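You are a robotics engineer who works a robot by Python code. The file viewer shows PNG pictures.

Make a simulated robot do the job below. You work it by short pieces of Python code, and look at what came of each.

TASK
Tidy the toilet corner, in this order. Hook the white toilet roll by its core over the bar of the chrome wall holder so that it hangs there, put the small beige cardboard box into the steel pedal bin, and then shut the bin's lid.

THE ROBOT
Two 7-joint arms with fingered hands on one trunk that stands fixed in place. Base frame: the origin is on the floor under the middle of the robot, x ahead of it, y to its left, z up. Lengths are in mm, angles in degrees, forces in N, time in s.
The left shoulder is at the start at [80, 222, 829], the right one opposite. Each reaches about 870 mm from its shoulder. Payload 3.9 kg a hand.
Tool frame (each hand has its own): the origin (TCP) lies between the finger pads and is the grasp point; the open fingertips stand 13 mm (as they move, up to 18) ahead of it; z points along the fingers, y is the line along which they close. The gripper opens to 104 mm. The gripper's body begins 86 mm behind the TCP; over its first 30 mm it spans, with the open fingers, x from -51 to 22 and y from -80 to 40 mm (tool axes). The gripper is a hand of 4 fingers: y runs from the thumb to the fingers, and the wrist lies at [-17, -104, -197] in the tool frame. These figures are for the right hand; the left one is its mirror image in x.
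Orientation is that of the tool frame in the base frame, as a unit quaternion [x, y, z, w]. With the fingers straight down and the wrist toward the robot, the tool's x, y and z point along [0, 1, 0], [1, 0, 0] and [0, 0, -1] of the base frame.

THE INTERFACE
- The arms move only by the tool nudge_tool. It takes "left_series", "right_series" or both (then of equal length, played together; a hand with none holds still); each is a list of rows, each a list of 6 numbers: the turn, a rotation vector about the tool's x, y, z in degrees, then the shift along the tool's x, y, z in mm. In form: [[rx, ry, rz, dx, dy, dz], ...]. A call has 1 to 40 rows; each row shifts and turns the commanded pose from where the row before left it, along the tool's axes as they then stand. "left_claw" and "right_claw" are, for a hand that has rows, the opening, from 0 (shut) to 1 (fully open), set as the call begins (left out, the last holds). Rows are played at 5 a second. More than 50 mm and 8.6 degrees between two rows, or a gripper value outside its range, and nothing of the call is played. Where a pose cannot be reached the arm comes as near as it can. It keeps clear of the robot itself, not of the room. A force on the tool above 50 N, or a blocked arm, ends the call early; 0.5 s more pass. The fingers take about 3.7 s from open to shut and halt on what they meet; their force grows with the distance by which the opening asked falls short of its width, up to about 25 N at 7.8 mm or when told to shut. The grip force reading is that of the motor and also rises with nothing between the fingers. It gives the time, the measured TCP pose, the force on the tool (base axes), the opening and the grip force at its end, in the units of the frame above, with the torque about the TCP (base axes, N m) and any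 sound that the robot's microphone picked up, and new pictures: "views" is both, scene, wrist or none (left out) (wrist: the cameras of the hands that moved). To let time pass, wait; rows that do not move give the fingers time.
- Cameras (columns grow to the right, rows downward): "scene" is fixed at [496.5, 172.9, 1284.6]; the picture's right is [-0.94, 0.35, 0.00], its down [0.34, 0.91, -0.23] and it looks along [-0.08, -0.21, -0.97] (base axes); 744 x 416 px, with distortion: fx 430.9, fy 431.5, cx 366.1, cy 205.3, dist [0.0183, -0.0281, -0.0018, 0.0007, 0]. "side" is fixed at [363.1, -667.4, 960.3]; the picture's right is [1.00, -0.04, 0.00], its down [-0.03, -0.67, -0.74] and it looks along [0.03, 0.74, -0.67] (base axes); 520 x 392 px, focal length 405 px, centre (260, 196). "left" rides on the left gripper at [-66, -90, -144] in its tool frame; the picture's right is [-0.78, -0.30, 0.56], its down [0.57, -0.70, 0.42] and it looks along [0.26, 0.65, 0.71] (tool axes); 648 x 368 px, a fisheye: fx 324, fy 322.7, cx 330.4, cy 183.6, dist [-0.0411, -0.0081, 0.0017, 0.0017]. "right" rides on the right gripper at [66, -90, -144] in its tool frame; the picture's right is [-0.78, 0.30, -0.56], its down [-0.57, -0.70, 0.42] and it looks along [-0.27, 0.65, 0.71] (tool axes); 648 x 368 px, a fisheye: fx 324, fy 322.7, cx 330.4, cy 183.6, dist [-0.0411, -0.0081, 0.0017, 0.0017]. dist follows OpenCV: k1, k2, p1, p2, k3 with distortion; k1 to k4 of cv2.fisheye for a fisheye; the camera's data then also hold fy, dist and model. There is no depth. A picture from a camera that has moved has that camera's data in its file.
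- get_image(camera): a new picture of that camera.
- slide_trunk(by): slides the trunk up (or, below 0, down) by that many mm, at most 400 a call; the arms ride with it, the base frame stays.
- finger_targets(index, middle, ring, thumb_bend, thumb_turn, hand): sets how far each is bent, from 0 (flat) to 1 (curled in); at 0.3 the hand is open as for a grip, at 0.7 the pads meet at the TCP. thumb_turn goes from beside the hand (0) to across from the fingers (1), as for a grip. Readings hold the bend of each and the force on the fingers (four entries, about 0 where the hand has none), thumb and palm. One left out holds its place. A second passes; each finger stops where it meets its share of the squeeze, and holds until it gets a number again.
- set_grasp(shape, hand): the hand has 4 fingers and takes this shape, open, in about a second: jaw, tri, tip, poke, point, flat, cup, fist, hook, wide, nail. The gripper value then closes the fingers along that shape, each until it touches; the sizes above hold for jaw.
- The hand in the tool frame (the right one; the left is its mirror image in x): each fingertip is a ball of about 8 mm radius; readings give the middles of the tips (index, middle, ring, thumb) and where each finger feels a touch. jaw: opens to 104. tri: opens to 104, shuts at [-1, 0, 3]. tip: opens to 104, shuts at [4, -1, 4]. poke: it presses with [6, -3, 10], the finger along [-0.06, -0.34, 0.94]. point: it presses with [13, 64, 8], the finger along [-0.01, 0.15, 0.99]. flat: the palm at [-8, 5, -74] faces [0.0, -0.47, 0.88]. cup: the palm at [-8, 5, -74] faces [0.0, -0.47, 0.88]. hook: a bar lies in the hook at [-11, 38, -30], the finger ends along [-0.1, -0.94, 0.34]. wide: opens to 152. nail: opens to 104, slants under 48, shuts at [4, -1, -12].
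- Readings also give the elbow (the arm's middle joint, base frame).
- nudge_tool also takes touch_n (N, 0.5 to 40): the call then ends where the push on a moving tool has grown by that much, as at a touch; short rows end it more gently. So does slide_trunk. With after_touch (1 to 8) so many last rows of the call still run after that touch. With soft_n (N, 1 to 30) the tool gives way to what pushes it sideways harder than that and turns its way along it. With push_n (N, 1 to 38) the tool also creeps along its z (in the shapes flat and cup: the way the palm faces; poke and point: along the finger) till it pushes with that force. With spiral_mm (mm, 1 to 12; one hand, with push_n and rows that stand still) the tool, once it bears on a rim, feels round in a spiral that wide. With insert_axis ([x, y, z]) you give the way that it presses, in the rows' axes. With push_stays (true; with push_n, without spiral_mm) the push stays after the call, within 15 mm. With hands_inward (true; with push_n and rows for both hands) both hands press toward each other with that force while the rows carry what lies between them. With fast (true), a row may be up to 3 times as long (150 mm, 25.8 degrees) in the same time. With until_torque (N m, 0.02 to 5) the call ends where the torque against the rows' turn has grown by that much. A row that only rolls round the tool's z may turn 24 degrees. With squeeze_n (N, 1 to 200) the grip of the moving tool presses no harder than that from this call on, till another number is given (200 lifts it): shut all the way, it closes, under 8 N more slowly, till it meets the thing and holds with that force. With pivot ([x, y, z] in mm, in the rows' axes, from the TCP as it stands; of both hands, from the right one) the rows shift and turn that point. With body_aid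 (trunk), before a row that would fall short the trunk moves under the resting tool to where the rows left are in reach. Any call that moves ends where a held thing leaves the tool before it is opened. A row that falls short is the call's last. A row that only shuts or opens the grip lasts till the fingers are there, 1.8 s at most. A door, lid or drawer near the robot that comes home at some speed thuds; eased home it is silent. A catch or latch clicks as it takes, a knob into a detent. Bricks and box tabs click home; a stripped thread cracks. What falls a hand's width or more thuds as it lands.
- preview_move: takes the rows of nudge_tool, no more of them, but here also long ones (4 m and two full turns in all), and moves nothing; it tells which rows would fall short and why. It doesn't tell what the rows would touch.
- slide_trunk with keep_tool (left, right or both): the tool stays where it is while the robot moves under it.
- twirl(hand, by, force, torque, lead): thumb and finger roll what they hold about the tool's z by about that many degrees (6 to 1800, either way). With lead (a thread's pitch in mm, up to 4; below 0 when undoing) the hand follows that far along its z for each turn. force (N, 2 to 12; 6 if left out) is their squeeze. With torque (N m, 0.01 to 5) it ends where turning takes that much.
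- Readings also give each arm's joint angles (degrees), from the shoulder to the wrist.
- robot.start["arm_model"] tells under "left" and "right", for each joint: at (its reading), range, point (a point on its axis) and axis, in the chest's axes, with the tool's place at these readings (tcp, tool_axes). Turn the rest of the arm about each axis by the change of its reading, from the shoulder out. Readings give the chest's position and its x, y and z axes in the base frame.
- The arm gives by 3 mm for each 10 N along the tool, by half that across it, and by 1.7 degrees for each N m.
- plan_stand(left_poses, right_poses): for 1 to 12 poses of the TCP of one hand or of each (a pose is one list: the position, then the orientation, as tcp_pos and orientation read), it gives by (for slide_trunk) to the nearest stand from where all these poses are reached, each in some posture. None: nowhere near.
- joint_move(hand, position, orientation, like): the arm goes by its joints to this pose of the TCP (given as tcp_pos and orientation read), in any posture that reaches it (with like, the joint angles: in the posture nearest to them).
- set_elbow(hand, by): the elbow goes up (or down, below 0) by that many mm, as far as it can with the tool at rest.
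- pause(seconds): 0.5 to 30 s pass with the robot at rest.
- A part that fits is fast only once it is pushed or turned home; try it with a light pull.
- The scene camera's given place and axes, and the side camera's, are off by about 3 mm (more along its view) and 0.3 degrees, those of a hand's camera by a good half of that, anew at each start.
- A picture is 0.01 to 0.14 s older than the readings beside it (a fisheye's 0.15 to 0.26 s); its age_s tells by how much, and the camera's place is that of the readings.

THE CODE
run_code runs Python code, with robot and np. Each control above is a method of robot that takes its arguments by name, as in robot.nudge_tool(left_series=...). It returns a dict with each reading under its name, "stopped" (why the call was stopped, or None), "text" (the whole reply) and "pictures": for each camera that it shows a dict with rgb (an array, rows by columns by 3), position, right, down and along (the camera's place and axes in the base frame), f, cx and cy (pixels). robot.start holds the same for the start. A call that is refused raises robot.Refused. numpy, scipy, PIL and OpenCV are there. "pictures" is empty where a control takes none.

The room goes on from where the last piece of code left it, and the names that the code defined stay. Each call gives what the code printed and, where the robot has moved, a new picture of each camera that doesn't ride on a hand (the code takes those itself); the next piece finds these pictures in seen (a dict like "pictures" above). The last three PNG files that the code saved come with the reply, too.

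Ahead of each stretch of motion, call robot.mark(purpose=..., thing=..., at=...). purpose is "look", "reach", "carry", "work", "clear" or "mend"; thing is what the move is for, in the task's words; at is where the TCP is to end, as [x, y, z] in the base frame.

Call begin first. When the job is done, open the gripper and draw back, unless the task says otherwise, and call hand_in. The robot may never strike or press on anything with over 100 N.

Request:
begin()

```text
The code runs in /workdir/runs/start0.
t: 0.0
left_tcp_pos: [535.9, 284.1, 721.9]
left_orientation: [0.708, 0.706, 0.0, 0.0]
left_contact_force: [0.5, 0.0, -0.1]
left_moment: [-0.02, 0.03, 0.0]
left_opening: 103.7
left_gripper_force: 0.0
left_shape: jaw
left_bend: [0.3, 0.3, 0.3, 0.3, 0.98]
left_finger forces: [0.0, 0.0, 0.1, 0.0, 0.0, 0.1]
left_fingertips: [[-12.0, 59.4, 2.8], [11.2, 58.4, 4.0], [35.0, 60.1, -0.1], [0.2, -60.9, 0.4]]
left_joint angles: [27.8, 35.7, 1.9, 127.0, 35.1, -111.9, 26.9]
left_elbow: [234.6, 376.1, 636.2]
right_tcp_pos: [578.7, -177.8, 687.5]
right_orientation: [0.707, 0.708, 0.0, 0.0]
right_contact_force: [-0.3, -0.1, 0.5]
right_moment: [0.01, 0.01, 0.0]
right_opening: 103.8
right_gripper_force: 0.0
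right_shape: jaw
right_bend: [0.3, 0.3, 0.3, 0.3, 0.98]
right_finger forces: [0.0, 0.0, 0.0, 0.0, 0.0, 0.0]
right_fingertips: [[11.6, 58.2, 3.3], [-11.2, 60.2, 3.3], [-35.5, 58.8, -0.3], [0.0, -60.1, 1.3]]
right_joint angles: [43.3, 57.8, -32.2, 123.2, 46.8, -90.9, 56.5]
right_elbow: [259.9, -435.7, 741.2]
trunk travel left (down, up): [-280.0, 660.0]
chest position: [1.4, 0.5, 828.0]
chest axes: [[1.0, 0.0, -0.0002], [0.0, 1.0, 0.0], [0.0002, 0.0, 1.0]]
at 0 s; pictures: scene, side
```

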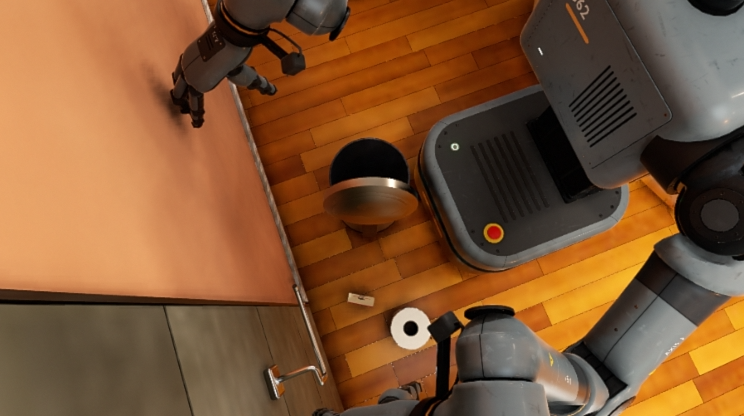

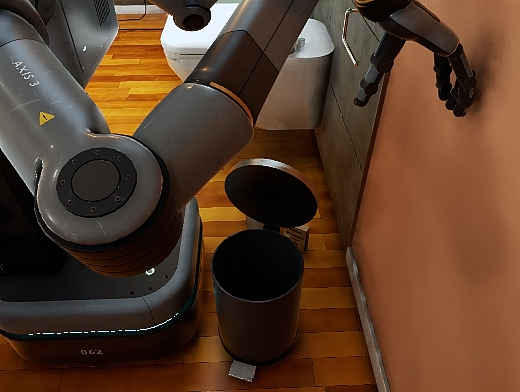

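```python
from PIL import Image
import cv2, json
print(robot.start.keys())
print(robot.start['arm_model'])
P0={}
for c in ['scene','side','left','right']:
    r=robot.get_image(camera=c)
    p=r['pictures'][c]; P0[c]=p
    print(c,{k:v for k,v in p.items() if k!='rgb'})
def save(p,name,scale=2,box=None):
    im=Image.fromarray(p['rgb'] if isinstance(p,dict) else p)
    if box: im=im.crop(box)
    im=im.resize((int(im.width*scale),int(im.height*scale)),Image.LANCZOS); im.save(name)
save(P0['scene'],'scene.png',2.5)
save(P0['left'],'left.png',2)
save(P0['right'],'right.png',2)
```

```text
dict_keys(['stopped', 'text', 't', 'left_tcp_pos', 'left_orientation', 'left_contact_force', 'left_moment', 'left_opening', 'left_gripper_force', 'left_shape', 'left_bend', 'left_finger forces', 'left_fingertips', 'left_joint angles', 'left_elbow', 'right_tcp_pos', 'right_orientation', 'right_contact_force', 'right_moment', 'right_opening', 'right_gripper_force', 'right_shape', 'right_bend', 'right_finger forces', 'right_fingertips', 'right_joint angles', 'right_elbow', 'trunk travel left (down, up)', 'chest position', 'chest axes', 'pictures', 'arm_model'])
{'left': {'at': [27.85, 35.71, 1.87, 126.97, 35.06, -111.94, 26.94], 'range': [[-66.0, 170.0], [-23.0, 147.0], [-147.0, 147.0], [2.0, 144.0], [-164.0, 164.0], [-115.0, 115.0], [-172.0, 172.0]], 'point': [[69.9, 153.5, 0.1], [79.5, 222.3, 2.4], [117.9, 270.2, -59.0], [233.8, 378.4, -188.3], [307.6, 343.7, -110.0], [430.8, 301.2, 91.3], [463.9, 301.2, 47.4]], 'axis': [[0.0, -0.9553, -0.2955], [0.8841, -0.1381, 0.4464], [-0.4431, -0.5512, 0.707], [0.1772, -0.8269, -0.5336], [-0.4356, 0.4203, -0.796], [-0.3618, -0.8915, -0.2727], [-0.6018, 0.0, 0.7987]], 'slides': [False, False, False, False, False, False, False], 'tcp': [535.2, 284.4, -105.2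], 'tool_axes': [[0.0, 1.0, 0.0], [1.0, 0.0, 0.0], [0.0, 0.0, -1.0]]}, 'right': {'at': [43.26, 57.76, -32.25, 123.15, 46.85, -90.94, 56.49], 'range': [[-66.0, 170.0], [-23.0, 147.0], [-147.0, 147.0], [2.0, 144.0], [-164.0, 164.0], [-115.0, 115.0], [-172.0, 172.0]], 'point': [[69.9, -153.6, 0.1], [83.9, -221.4, 5.4], [129.1, -289.5, -23.8], [259.9, -434.0, -86.1], [333.7, -354.7, -53.7], [474.4, -195.3, 57.2], [507.5, -195.3, 13.3]], 'axis': [[0.0, -0.9553, 0.2955], [-0.7282, -0.2025, -0.6548], [0.5205, -0.7849, -0.3362], [0.0115, -0.3873, 0.9219], [0.4301, 0.8342, 0.3451], [0.6664, -0.5513, 0.502], [0.6019, 0.0004, -0.7986]], 'slides': [False, False, False, False, False, False, False], 'tcp': [578.9, -178.4, -139.3], 'tool_axes': [[-0.0009, 1.0, -0.0002], [1.0, 0.0009, 0.0001], [0.0001, -0.0002, -1.0]]}}
scene {'position': array([ 496.5,  172.9, 1284.6]), 'right': array([-0.9353,  0.3537,  0.    ]), 'down': array([ 0.3443,  0.9104, -0.2294]), 'along': array([-0.0812, -0.2146, -0.9733]), 'f': 430.9, 'cx': 366.1, 'cy': 205.3, 'fy': 431.5, 'dist': array([ 0.0183, -0.0281, -0.0018,  0.0007,  0.    ]), 'model': 'radial', 'age_s': 0.115}
side {'position': array([ 363.1, -667.4,  960.3]), 'right': array([ 0.9991, -0.0424,  0.    ]), 'down': array([-0.0285, -0.6718, -0.7402]), 'along': array([ 0.0314,  0.7395, -0.6724]), 'f': 404.9, 'cx': 260.0, 'cy': 196.0, 'age_s': 0.131}
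left {'position': array([444.4, 218.2, 866.7]), 'right': array([-0.2967, -0.7767, -0.5558]), 'down': array([-0.7019,  0.572 , -0.4247]), 'along': array([ 0.6477,  0.2641, -0.7147]), 'f': 324.0, 'cx': 330.4, 'cy': 183.6, 'fy': 322.7, 'dist': array([-0.0411, -0.0081,  0.0017,  0.0017]), 'model': 'fisheye', 'age_s': 0.241}
right {'position': array([ 489. , -113.1,  829.5]), 'right': array([ 0.2984, -0.774 ,  0.5585]), 'down': array([-0.7006, -0.575 , -0.4227]), 'along': array([ 0.6483, -0.2652, -0.7138]), 'f': 324.0, 'cx': 330.4, 'cy': 183.6, 'fy': 322.7, 'dist': array([-0.0411, -0.0081,  0.0017,  0.0017]), 'model': 'fisheye', 'age_s': 0.176}
at 0 s; pictures: scene.png, left.png, right.png
```

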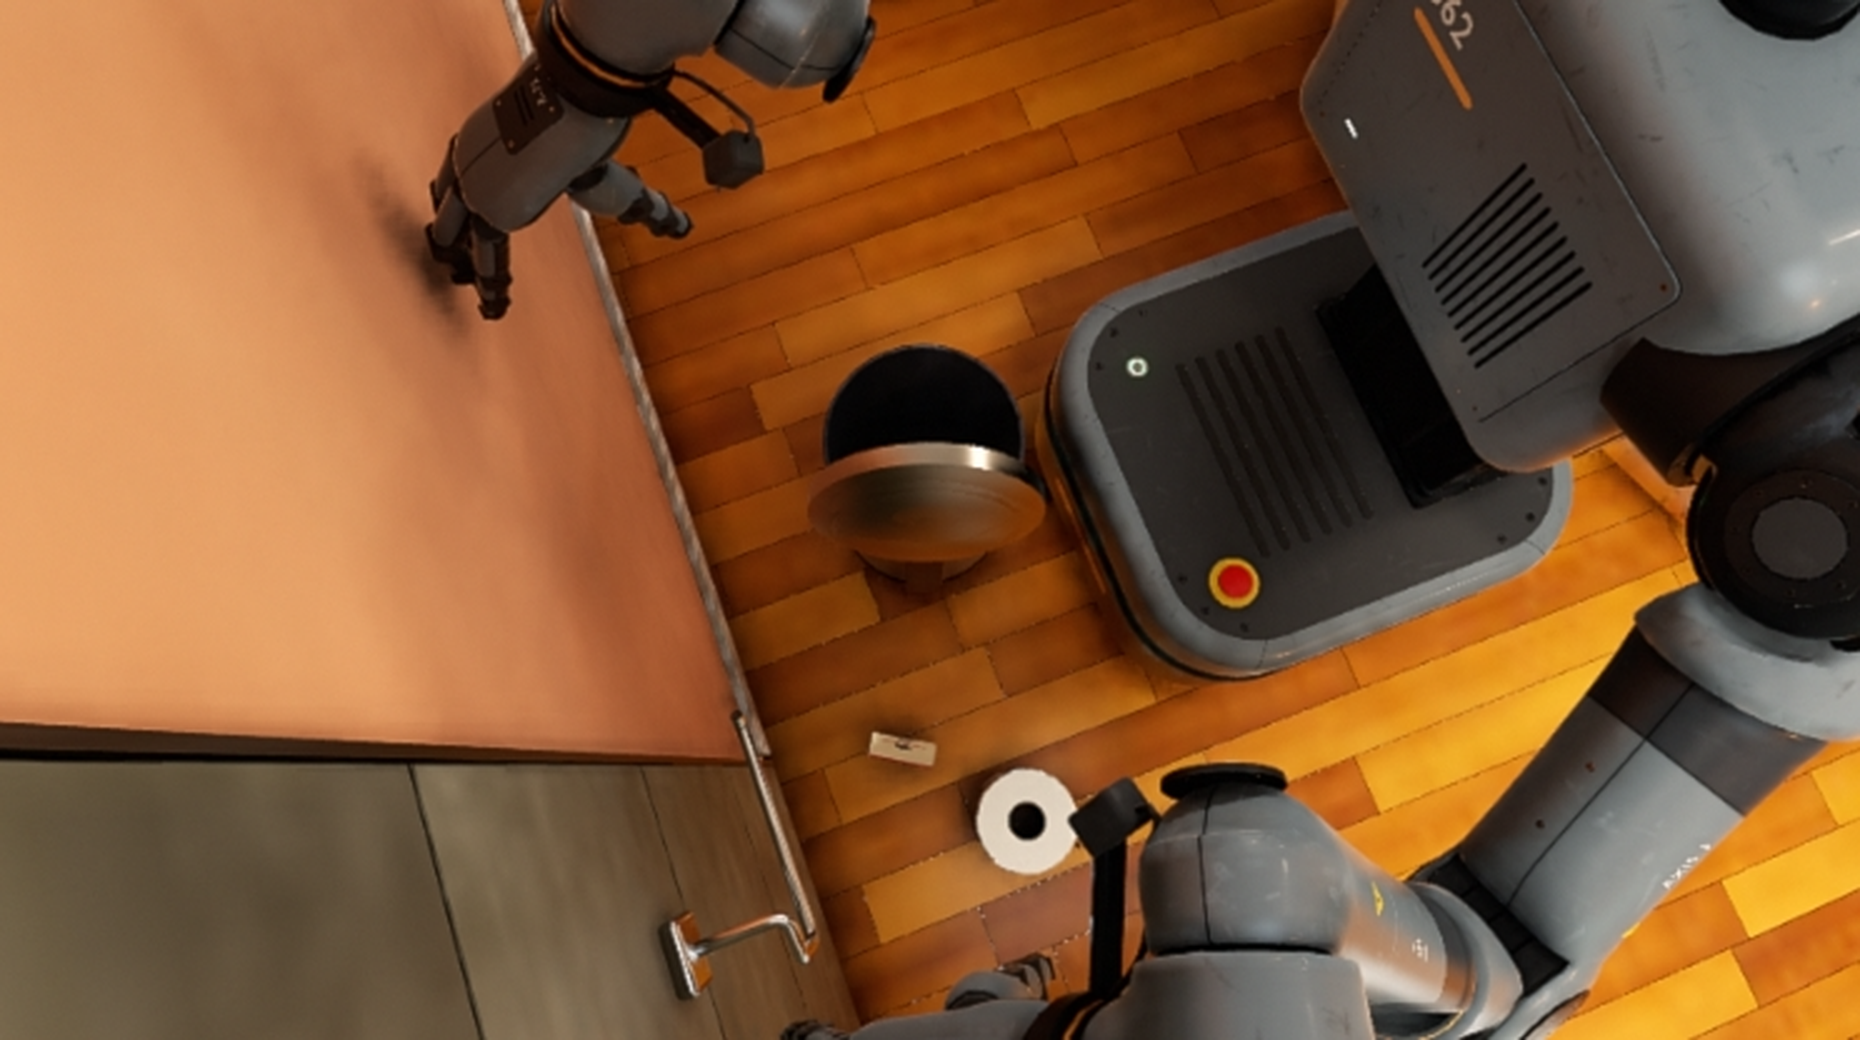

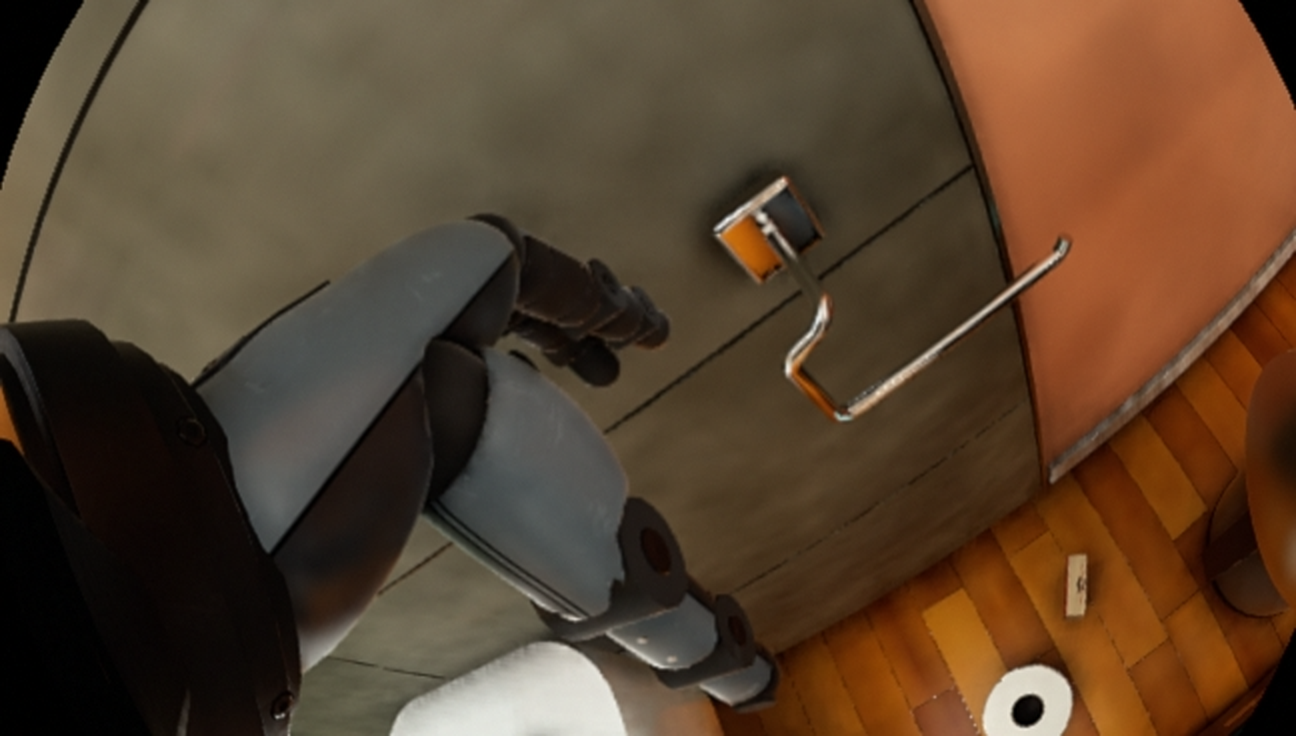

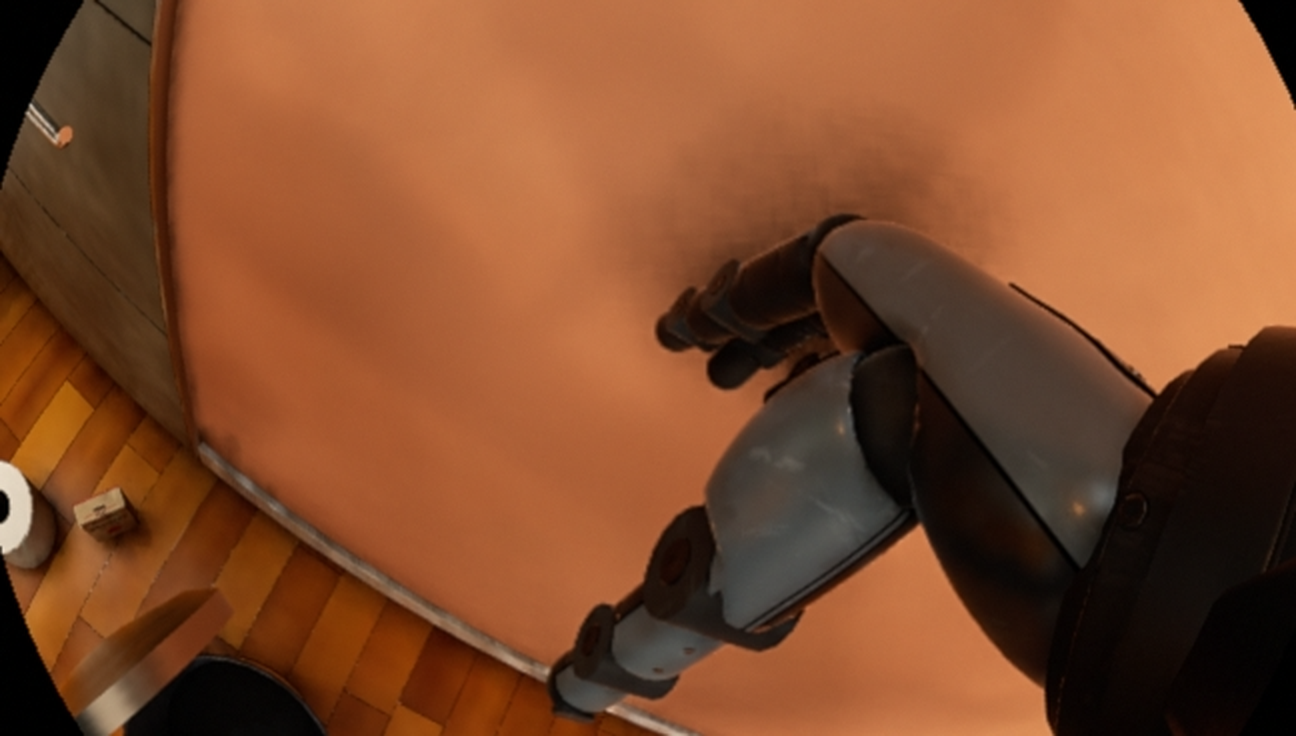

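```python
from scipy.spatial.transform import Rotation as Rot
from PIL import ImageDraw
def Kof(p): return np.array([[p['f'],0,p['cx']],[0,p.get('fy',p['f']),p['cy']],[0,0,1.]])
def Rof(p): return np.array([p['right'],p['down'],p['along']],float).T
def ray(p,u,v):
    K=Kof(p); pt=np.array([[[u,v]]],float)
    m=p.get('model')
    if m=='fisheye': x=cv2.fisheye.undistortPoints(pt,K,np.array(p['dist'],float))[0,0]
    elif m=='radial': x=cv2.undistortPoints(pt,K,np.array(p['dist'],float))[0,0]
    else: x=np.array([(u-p['cx'])/p['f'],(v-p['cy'])/p['f']])
    d=Rof(p)@np.array([x[0],x[1],1]); return np.array(p['position'],float),d/np.linalg.norm(d)
def proj(p,X):
    X=np.atleast_2d(np.array(X,float)); c=(X-np.array(p['position']))@Rof(p); K=Kof(p); m=p.get('model')
    if m=='fisheye':
        r=np.hypot(c[:,0],c[:,1]); th=np.arctan2(r,c[:,2]); k=p['dist']
        thd=th*(1+k[0]*th**2+k[1]*th**4+k[2]*th**6+k[3]*th**8)
        return np.c_[K[0,0]*thd*c[:,0]/r+K[0,2],K[1,1]*thd*c[:,1]/r+K[1,2]]
    d=np.array(p['dist'],float) if m=='radial' else np.zeros(5)
    return cv2.projectPoints(c,np.zeros(3),np.zeros(3),K,d)[0][:,0]
def onz(p,u,v,z):
    o,d=ray(p,u,v); return o+d*(z-o[2])/d[2]
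def onplane(p,u,v,ax,val):
    o,d=ray(p,u,v); return o+d*(val-o[ax])/d[ax]
def tri(*obs):
    A=np.zeros((3,3));b=np.zeros(3);rs=[]
    for p,u,v in obs:
        o,d=ray(p,u,v);M=np.eye(3)-np.outer(d,d);A+=M;b+=M@o;rs.append((o,M))
    X=np.linalg.solve(A,b); return X.round(1),[round(float(np.linalg.norm(M@(X-o))),1) for o,M in rs]
def crop(p,name,box,scale=8,pts=None,grid=10,gamma=1.0,lines=None):
    a=p['rgb'].astype(float)/255
    a=(a**gamma*255).astype(np.uint8)
    im=Image.fromarray(a).crop(box); im=im.resize((im.width*scale,im.height*scale),Image.BICUBIC)
    d=ImageDraw.Draw(im)
    T=lambda u,v:((u-box[0]+.5)*scale,(v-box[1]+.5)*scale)
    if grid:
        for u in range((box[0]//grid+1)*grid,box[2],grid):
            x=T(u,0)[0]; d.line([(x,0),(x,8)],fill='cyan'); d.text((x+2,8),str(u),fill='cyan')
            for v in range((box[1]//grid+1)*grid,box[3],grid):
                y=T(0,v)[1]; d.ellipse([x-1,y-1,x+1,y+1],fill='cyan')
        for v in range((box[1]//grid+1)*grid,box[3],grid):
            y=T(0,v)[1]; d.line([(0,y),(8,y)],fill='cyan'); d.text((10,y-5),str(v),fill='cyan')
    if pts is not None:
        for u,v in proj(p,pts):
            x,y=T(u,v); d.ellipse([x-2,y-2,x+2,y+2],fill='lime')
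    if lines is not None:
        for L in lines:
            d.line([T(u,v) for u,v in proj(p,L)],fill='lime')
    if name: im.save(name)
    return im
np.set_printoptions(suppress=True,precision=3,linewidth=160)
crop(P0['scene'],'a.png',(250,270,450,416),7)
crop(P0['left'],'b.png',(340,70,560,230),6)
crop(P0['side'],'c.png',(290,0,420,100),9)
```

```text
at 0 s; pictures: a.png, b.png, c.png
```

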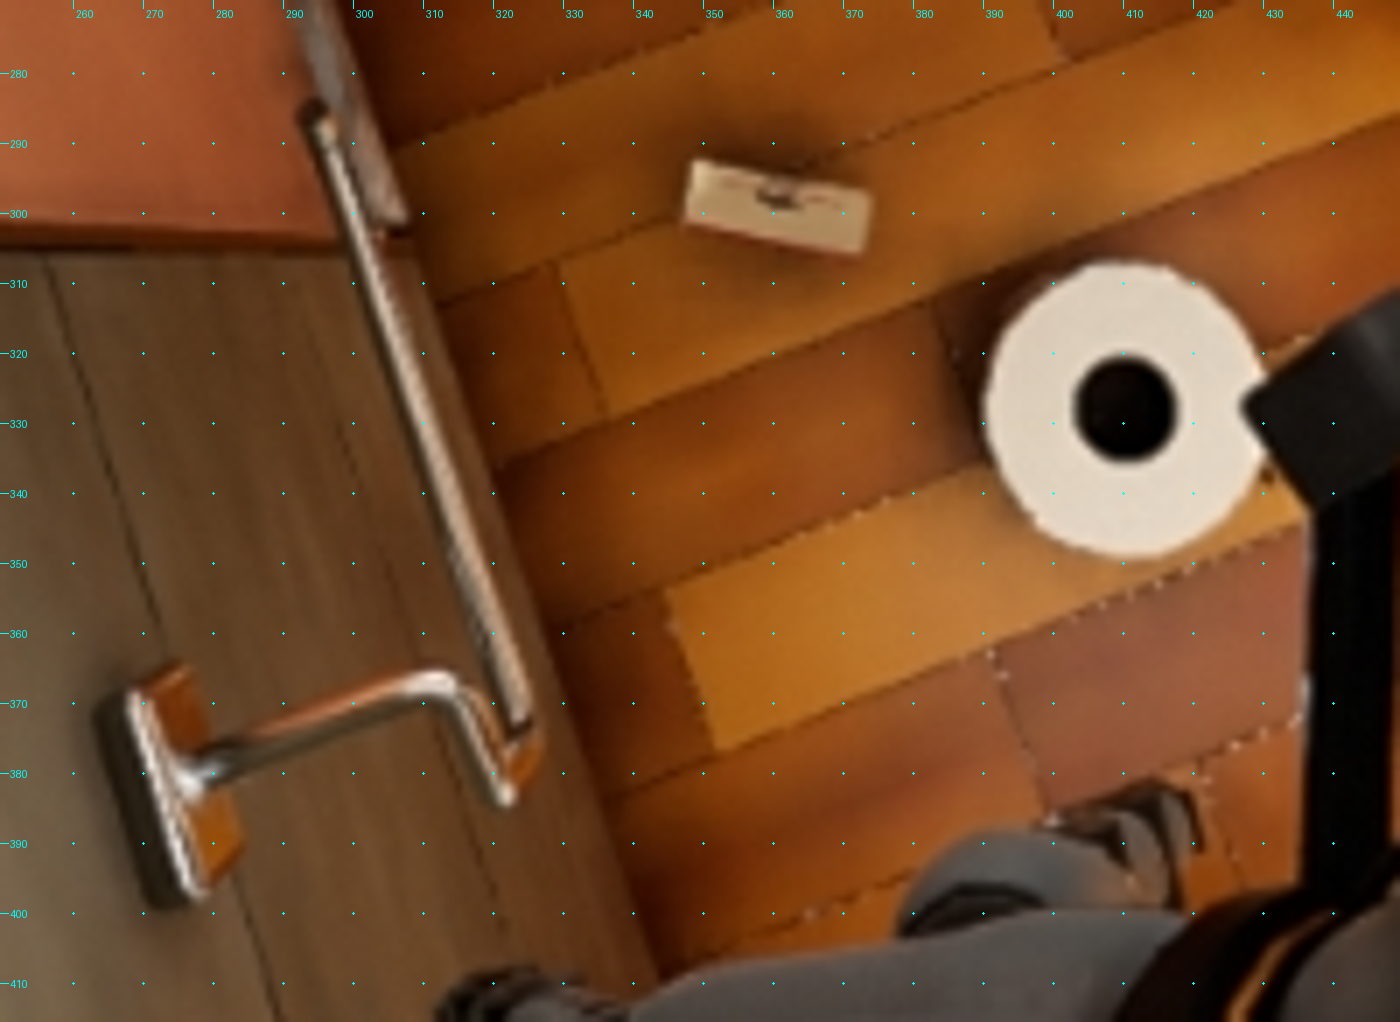

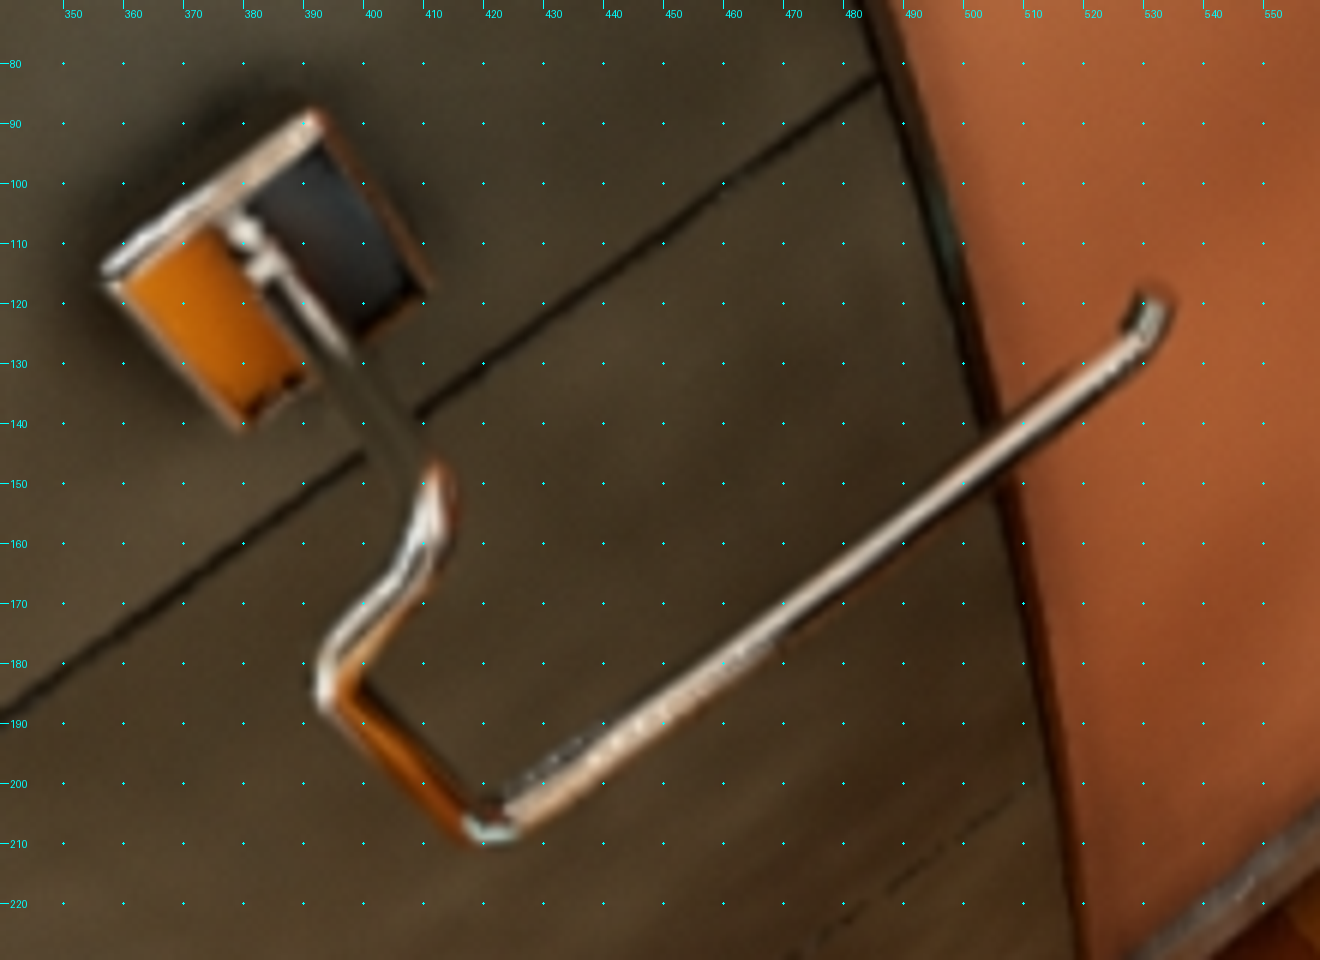

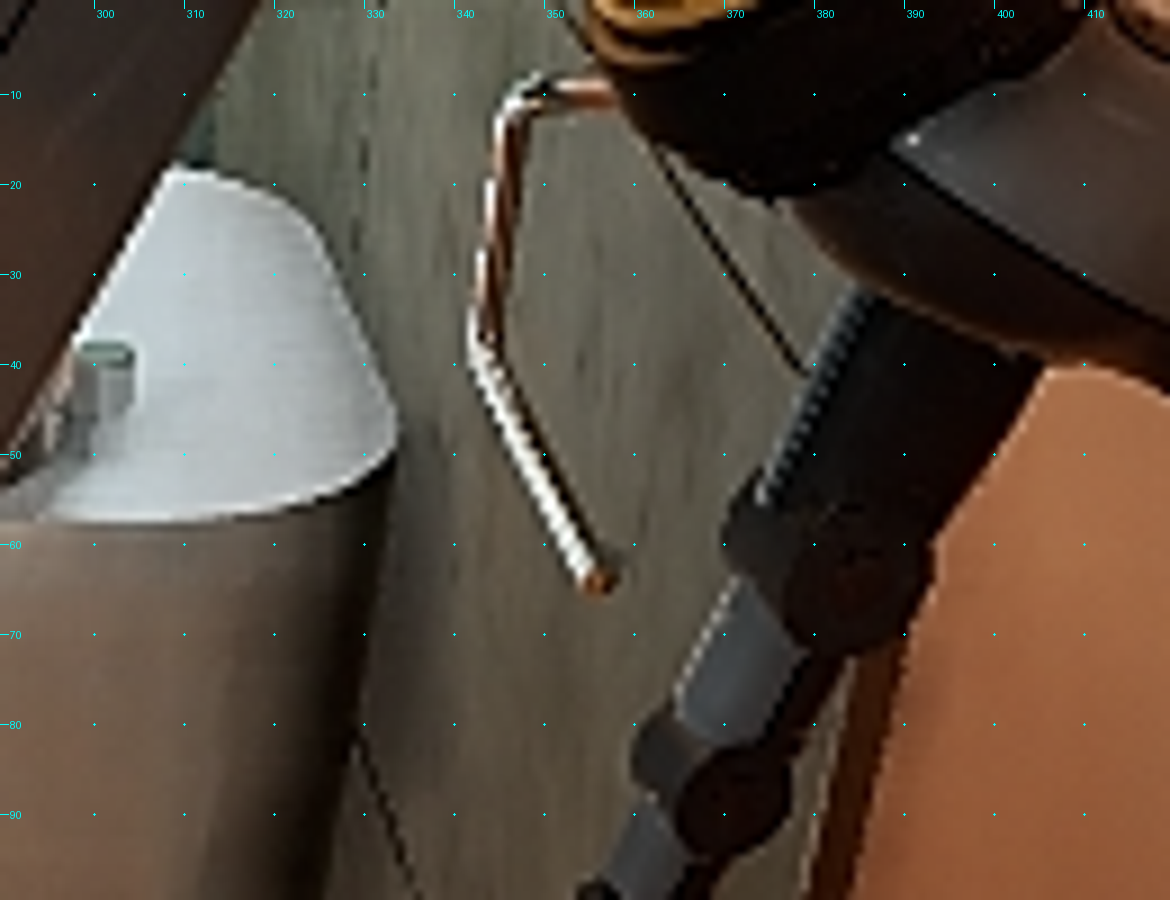

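```python
S,D,L,R=P0['scene'],P0['side'],P0['left'],P0['right']
print('tip',tri((S,294,285.5),(L,531.8,119.5),(D,356,63.5),(R,33,67.5)))
print('tip SL',tri((S,294,285.5),(L,531.8,119.5)))
print('bend',tri((S,295.5,289),(L,529,127)))
print('corner',tri((S,324.5,376),(L,420.5,207.5),(D,343.3,38.5)))
print('up corner',tri((S,321.5,383),(L,395,184)))
print('post corner',tri((S,313,367),(L,412,156),(D,348,10)))
print('plate corners',tri((S,267.5,368),(L,392,88)),tri((S,277,398),(L,356.5,115)))
print('roll',tri((S,410.3,328),(L,513.5,355)))
print('wall',onz(S,310,306,0),onz(S,343,408,0),onz(S,307,298,0),onz(S,241,88,0))
crop(P0['left'],'a.png',(470,260,590,368),10)
crop(P0['right'],'b.png',(0,210,180,368),7,gamma=.7)
crop(P0['side'],'c.png',(190,145,340,392),5,gamma=.6)
```

```text
tip (array([590. , 104.2, 610.1]), [1.2, 2.5, 1.2, 1.3])
tip SL (array([589.6, 105.2, 613.2]), [1.7, 1.7])
bend (array([590. , 110. , 605.1]), [1.4, 1.4])
corner (array([589.9, 243. , 607.5]), [1.1, 0.6, 0.8])
up corner (array([588. , 244.7, 664.2]), [0.1, 0.1])
post corner (array([589. , 220.9, 676.9]), [1.2, 1.3, 2.3])
plate corners (array([642.5, 200.4, 696.2]), [1.0, 1.0]) (array([641.9, 237.8, 696.5]), [0.1, 0.1])
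roll (array([410.7, 260.4, 157.8]), [0.1, 0.1])
wall [647.848 112.713   0.   ] [651.889 403.474   0.   ] [648.638  88.164   0.   ] [ 632.485 -621.669    0.   ]
at 0 s; pictures: a.png, b.png, c.png
```

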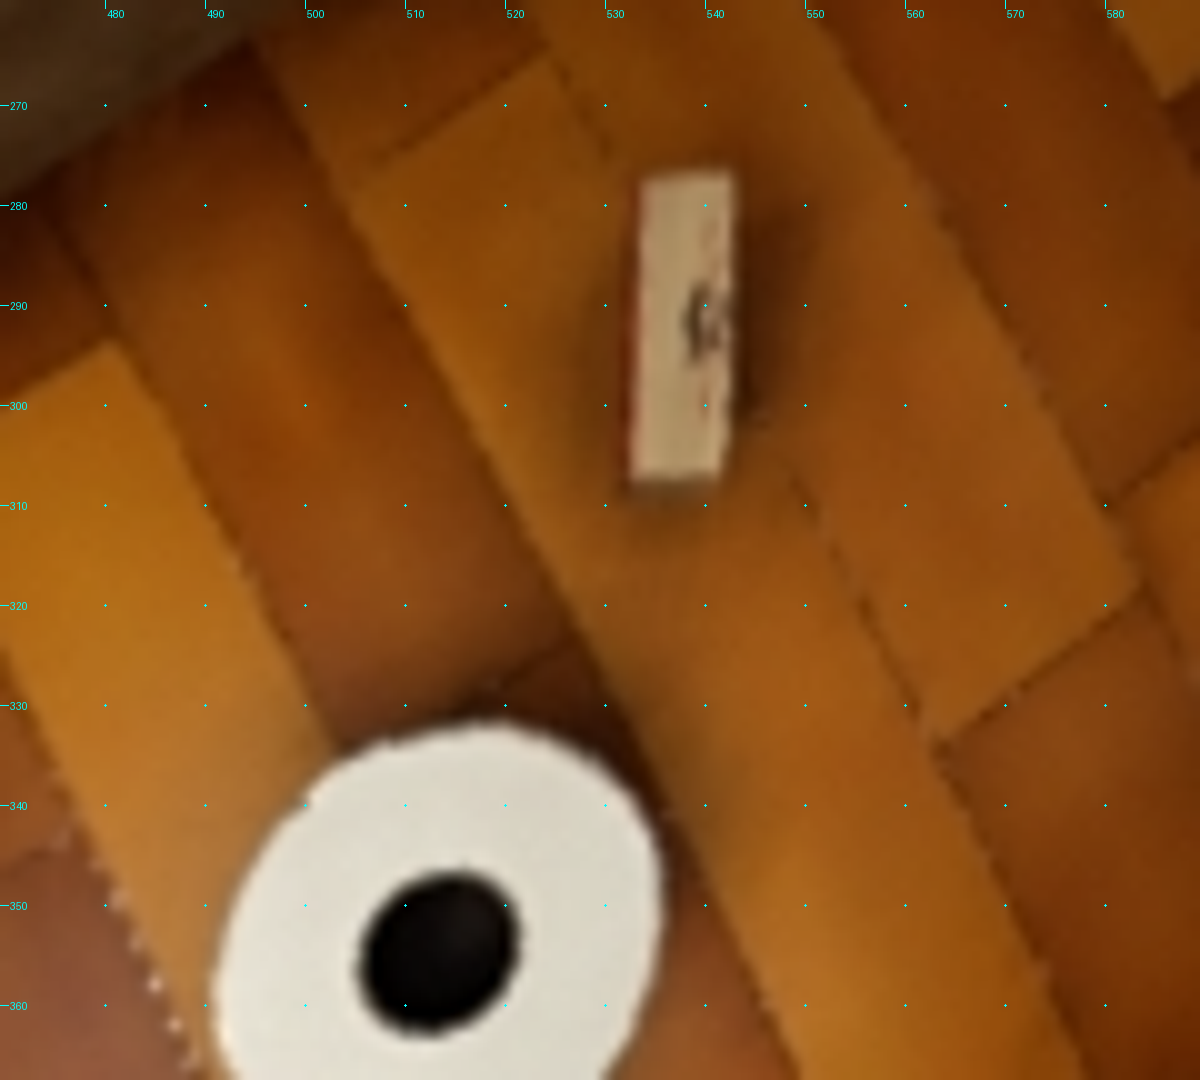

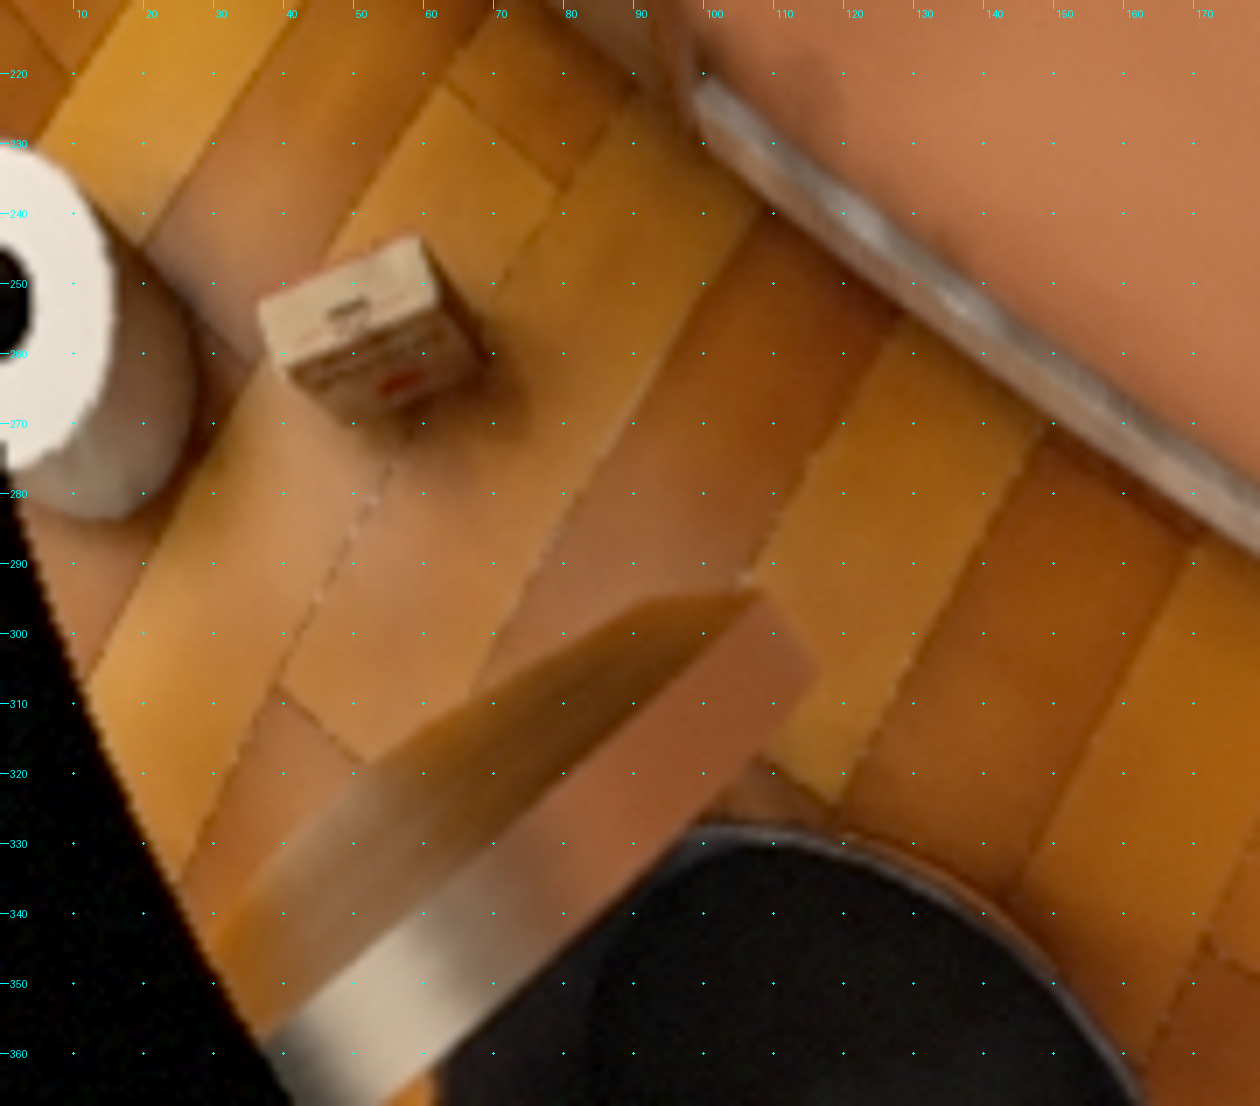

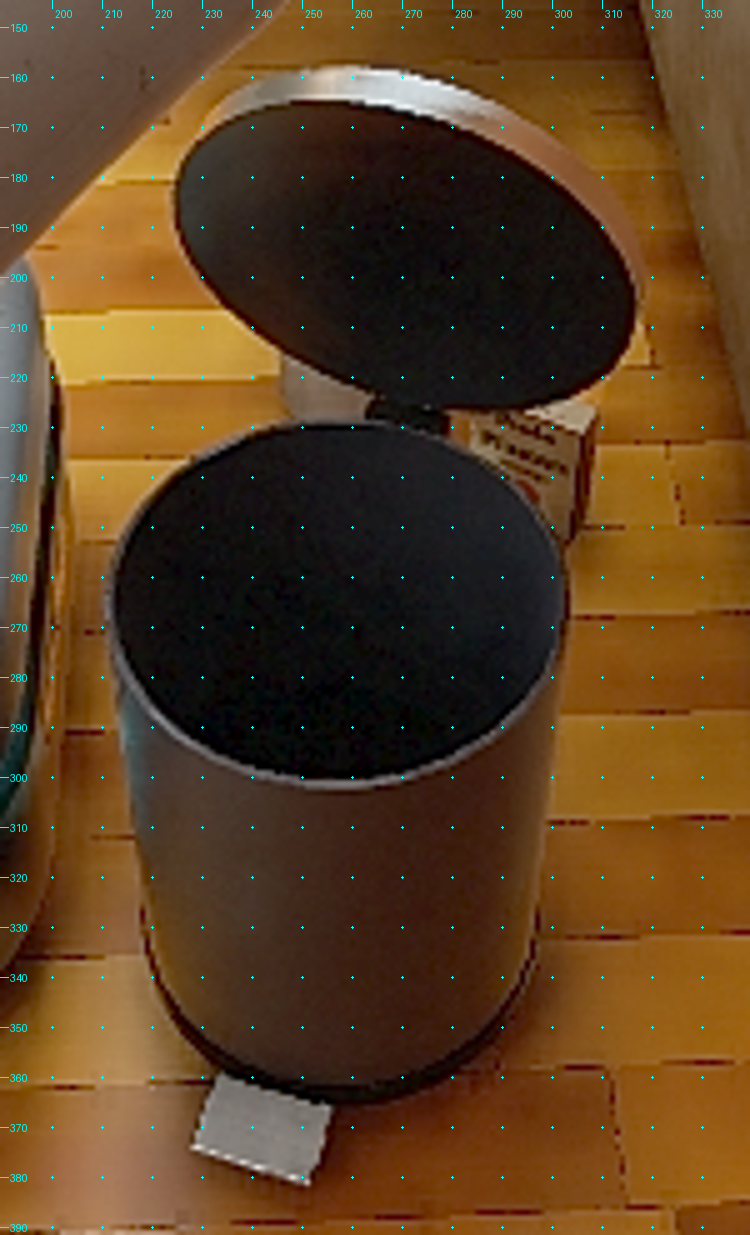

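```python
from scipy.optimize import least_squares
# box top corners
for o in [((S,348.7,292.3),(L,543,276.5),(R,62.5,253)),((S,347,301),(L,533.5,277.5),(R,59,243)),((S,372.5,306),(L,532.3,307.7),(R,36.3,253)),((S,374.2,297),(L,541.7,307),(R,40,263))]:
    print(tri(*o))
print('box bottom',onz(R,69,262.5,0),onz(R,49,271,0),onz(D,303,255,0))
print(tri((S,348.7,292.3),(D,305.5,231.5)),tri((S,347,301),(D,309,226)))
# roll edges
def edge_pts(p,c,r0,r1,n=48,sign=-1,ch=2):
    from scipy.ndimage import map_coordinates
    a=p['rgb'][:,:,ch].astype(float); out=[]
    for t in np.linspace(0,2*np.pi,n,endpoint=False):
        rr=np.arange(r0,r1,.1); u=c[0]+rr*np.cos(t); v=c[1]+rr*np.sin(t)
        ok=(u>=0)&(v>=0)&(u<a.shape[1]-1)&(v<a.shape[0]-1)
        if ok.sum()<20: continue
        u=u[ok];v=v[ok]
        g=np.gradient(map_coordinates(a,[v,u],order=3))*sign; i=g.argmax()
        if g[i]>4 and 3<i<len(g)-4: out.append((u[i],v[i]))
    return np.array(out)
eS=edge_pts(S,(410.3,328),14,26); eS=eS[eS[:,0]<425]
eL=edge_pts(L,(513.5,355),14,30)
eR=edge_pts(R,(0,253),11,27,96); eR=eR[eR[:,0]>1]
iS=edge_pts(S,(410.3,328),3,12,sign=1); iL=edge_pts(L,(513.5,355),3,12,sign=1)
def circ_res(x,sets):
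    return np.concatenate([[np.linalg.norm(onz(p,u,v,x[2])[:2]-x[:2])-x[3] for u,v in e] for p,e in sets])
f=least_squares(circ_res,[410,260,100,55],args=([(S,eS),(L,eL),(R,eR)],),loss='soft_l1');print(f.x,np.std(f.fun))
for p,e in [(S,eS),(L,eL),(S,iS),(L,iL)]:
    g=least_squares(lambda x:circ_res(np.array([x[0],x[1],f.x[2],x[2]]),[(p,e)]),[410,260,30]);print(g.x)
def circle(c,r,n=(0,0,1),N=48):
    n=np.array(n,float);n/=np.linalg.norm(n);a=np.cross(n,[1,0,0.01]);a/=np.linalg.norm(a);b=np.cross(n,a)
    t=np.linspace(0,2*np.pi,N+1)[:,None];return np.array(c)+r*(np.cos(t)*a+np.sin(t)*b)
roll=f.x
crop(R,'a.png',(0,210,100,300),10,lines=[circle(roll[:3],roll[3]),circle([*roll[:2],0],roll[3])])
crop(S,'b.png',(310,125,450,250),8,gamma=.6)
```

```text
(array([528.2, 119.3,  94.3]), [1.5, 2.2, 1.0])
(array([540.4, 139.7,  95.6]), [1.4, 2.3, 1.0])
(array([481. , 176.6,  91.3]), [1.5, 1.9, 0.4])
(array([468.8, 156.3,  87.8]), [2.2, 1.8, 0.5])
box bottom [524.987 119.356  -0.   ] [468.643 154.474   0.   ] [527.221 116.716   0.   ]
(array([527.2, 120.3, 101. ]), [0.4, 0.4]) (array([539.5, 140.1, 102.6]), [0.7, 0.7])
[405.958 265.044  91.673  53.732] 1.1333174779491673
[404.991 265.515  53.601]
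[408.066 264.121  53.785]
[405.57  265.353  19.749]
[407.932 264.542  19.723]
at 0 s; pictures: a.png, b.png
```

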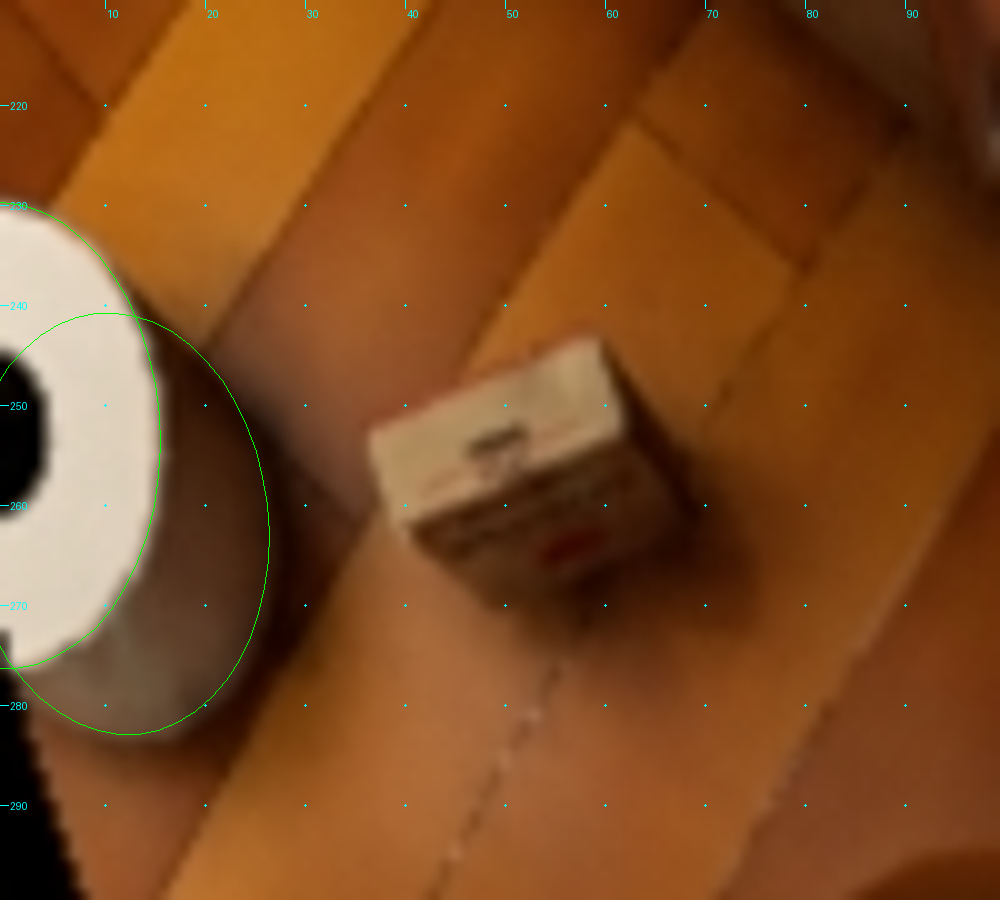

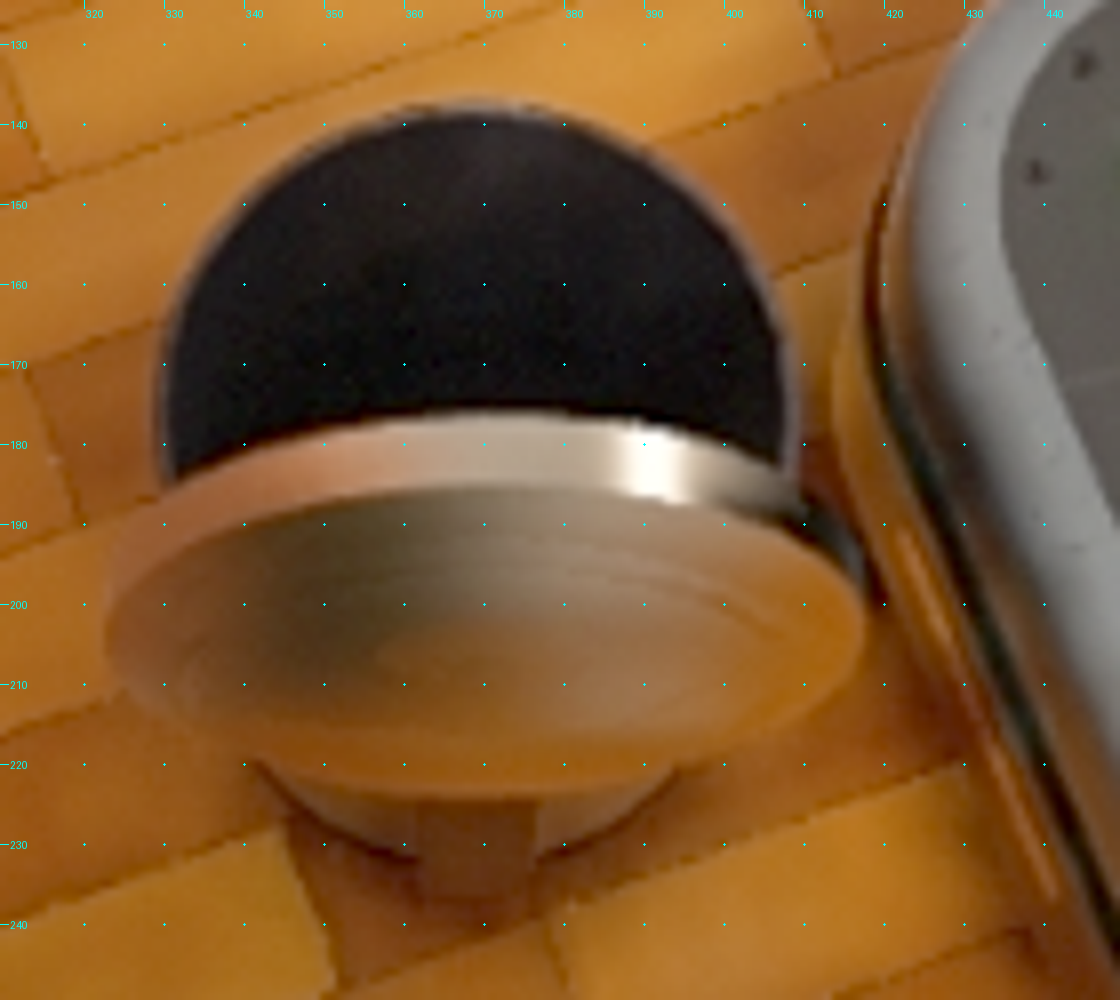

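```python
rimS=[(328.6,176),(330.5,164),(339,150),(350,141.3),(369,136.5),(390,142),(400,150.5),(408,165),(409.6,177)]
rimD=[(210.5,264),(219,243),(240,231),(258,228.5),(290,239.5),(303.3,264),(290,290),(258,302.3),(230,295),(216,282)]
rimR=[(100,327.3),(110,327.5),(130,333),(150,348),(160,361)]
f=least_squares(circ_res,[400,-100,280,100],args=([(S,rimS),(D,rimD),(R,rimR)],));print('rim',f.x,np.std(f.fun)); rim=f.x
lidD=[(224.3,185),(230,172),(240,166.3),(257,164.3),(280,169),(300,180),(312,192),(317,205),(310,220),(290,226.5),(270,224),(250,216.5),(230,200)]
lidS=[(330,186),(340,181.2),(350,178),(370,175.5),(390,177),(400,180),(410,185.5)]
lidR=[(116.5,305),(100,325.5),(80,345),(60,363)]
def lid_res(x,sets):
    c=x[:3]; n=np.array([np.cos(x[4])*np.cos(x[3]),np.cos(x[4])*np.sin(x[3]),np.sin(x[4])]); C=circle(c,x[5],n,720); out=[]
    for p,e in sets:
        uv=proj(p,C)
        for q in e: out.append(np.min(np.linalg.norm(uv-q,axis=1)))
    return np.array(out)
f=least_squares(lid_res,[420,-50,370,np.radians(70),.3,100],args=([(D,lidD),(S,lidS),(R,lidR)],),x_scale=[1,1,1,.01,.01,1],diff_step=1e-3);x=f.x
print('lid',x[:3],np.degrees(x[3:5]),x[5],np.std(f.fun))
lid_c=x[:3];lid_n=np.array([np.cos(x[4])*np.cos(x[3]),np.cos(x[4])*np.sin(x[3]),np.sin(x[4])]);lid_r=x[5]
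print('pedal',onz(D,240,378,25),'hinge',tri((D,271,227),(S,369,218)))
print('estop',tri((S,454.7,147),(D,150,271)))
for uv in [(418,160),(430,205),(455,255),(490,272),(560,249),(627,205)]: print(uv,onz(S,*uv,150),onz(S,*uv,220))
ls=[circle(rim[:3],rim[3]),circle([*rim[:2],0],rim[3]),circle(lid_c,lid_r,lid_n),circle(lid_c+18*lid_n,lid_r,lid_n)]
crop(S,'b.png',(310,125,450,250),7,gamma=.6,lines=ls)
crop(D,'c.png',(190,145,340,392),4,gamma=.6,lines=ls)
crop(D,'a.png',(0,0,520,392),3,gamma=.7,grid=50)
```

```text
rim [ 378.933 -119.96   271.571   99.377] 1.1427915905045356
lid [409.824 -39.814 383.446] [70.267 10.604] 101.02761129577922 0.21054479674031473
pedal [ 334.476 -258.312   25.   ] hinge (array([416.4, -18.7, 271.8]), [0.1, 0.1])
estop (array([ 146.9, -117.6,  250.3]), [1.0, 1.0])
(418, 160) [ 221.808 -146.815  150.   ] [ 238.755 -127.09   220.   ]
(430, 205) [239.968 -16.888 150.   ] [255.795  -5.179 220.   ]
(455, 255) [230.575 131.097 150.   ] [246.981 133.676 220.   ]
(490, 272) [163.054 203.966 150.   ] [183.626 202.049 220.   ]
(560, 249) [-33.858 214.267 150.   ] [ -1.137 211.715 220.   ]
(627, 205) [-255.569  171.295  150.   ] [-209.169  171.394  220.   ]
at 0 s; pictures: b.png, c.png, a.png
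```

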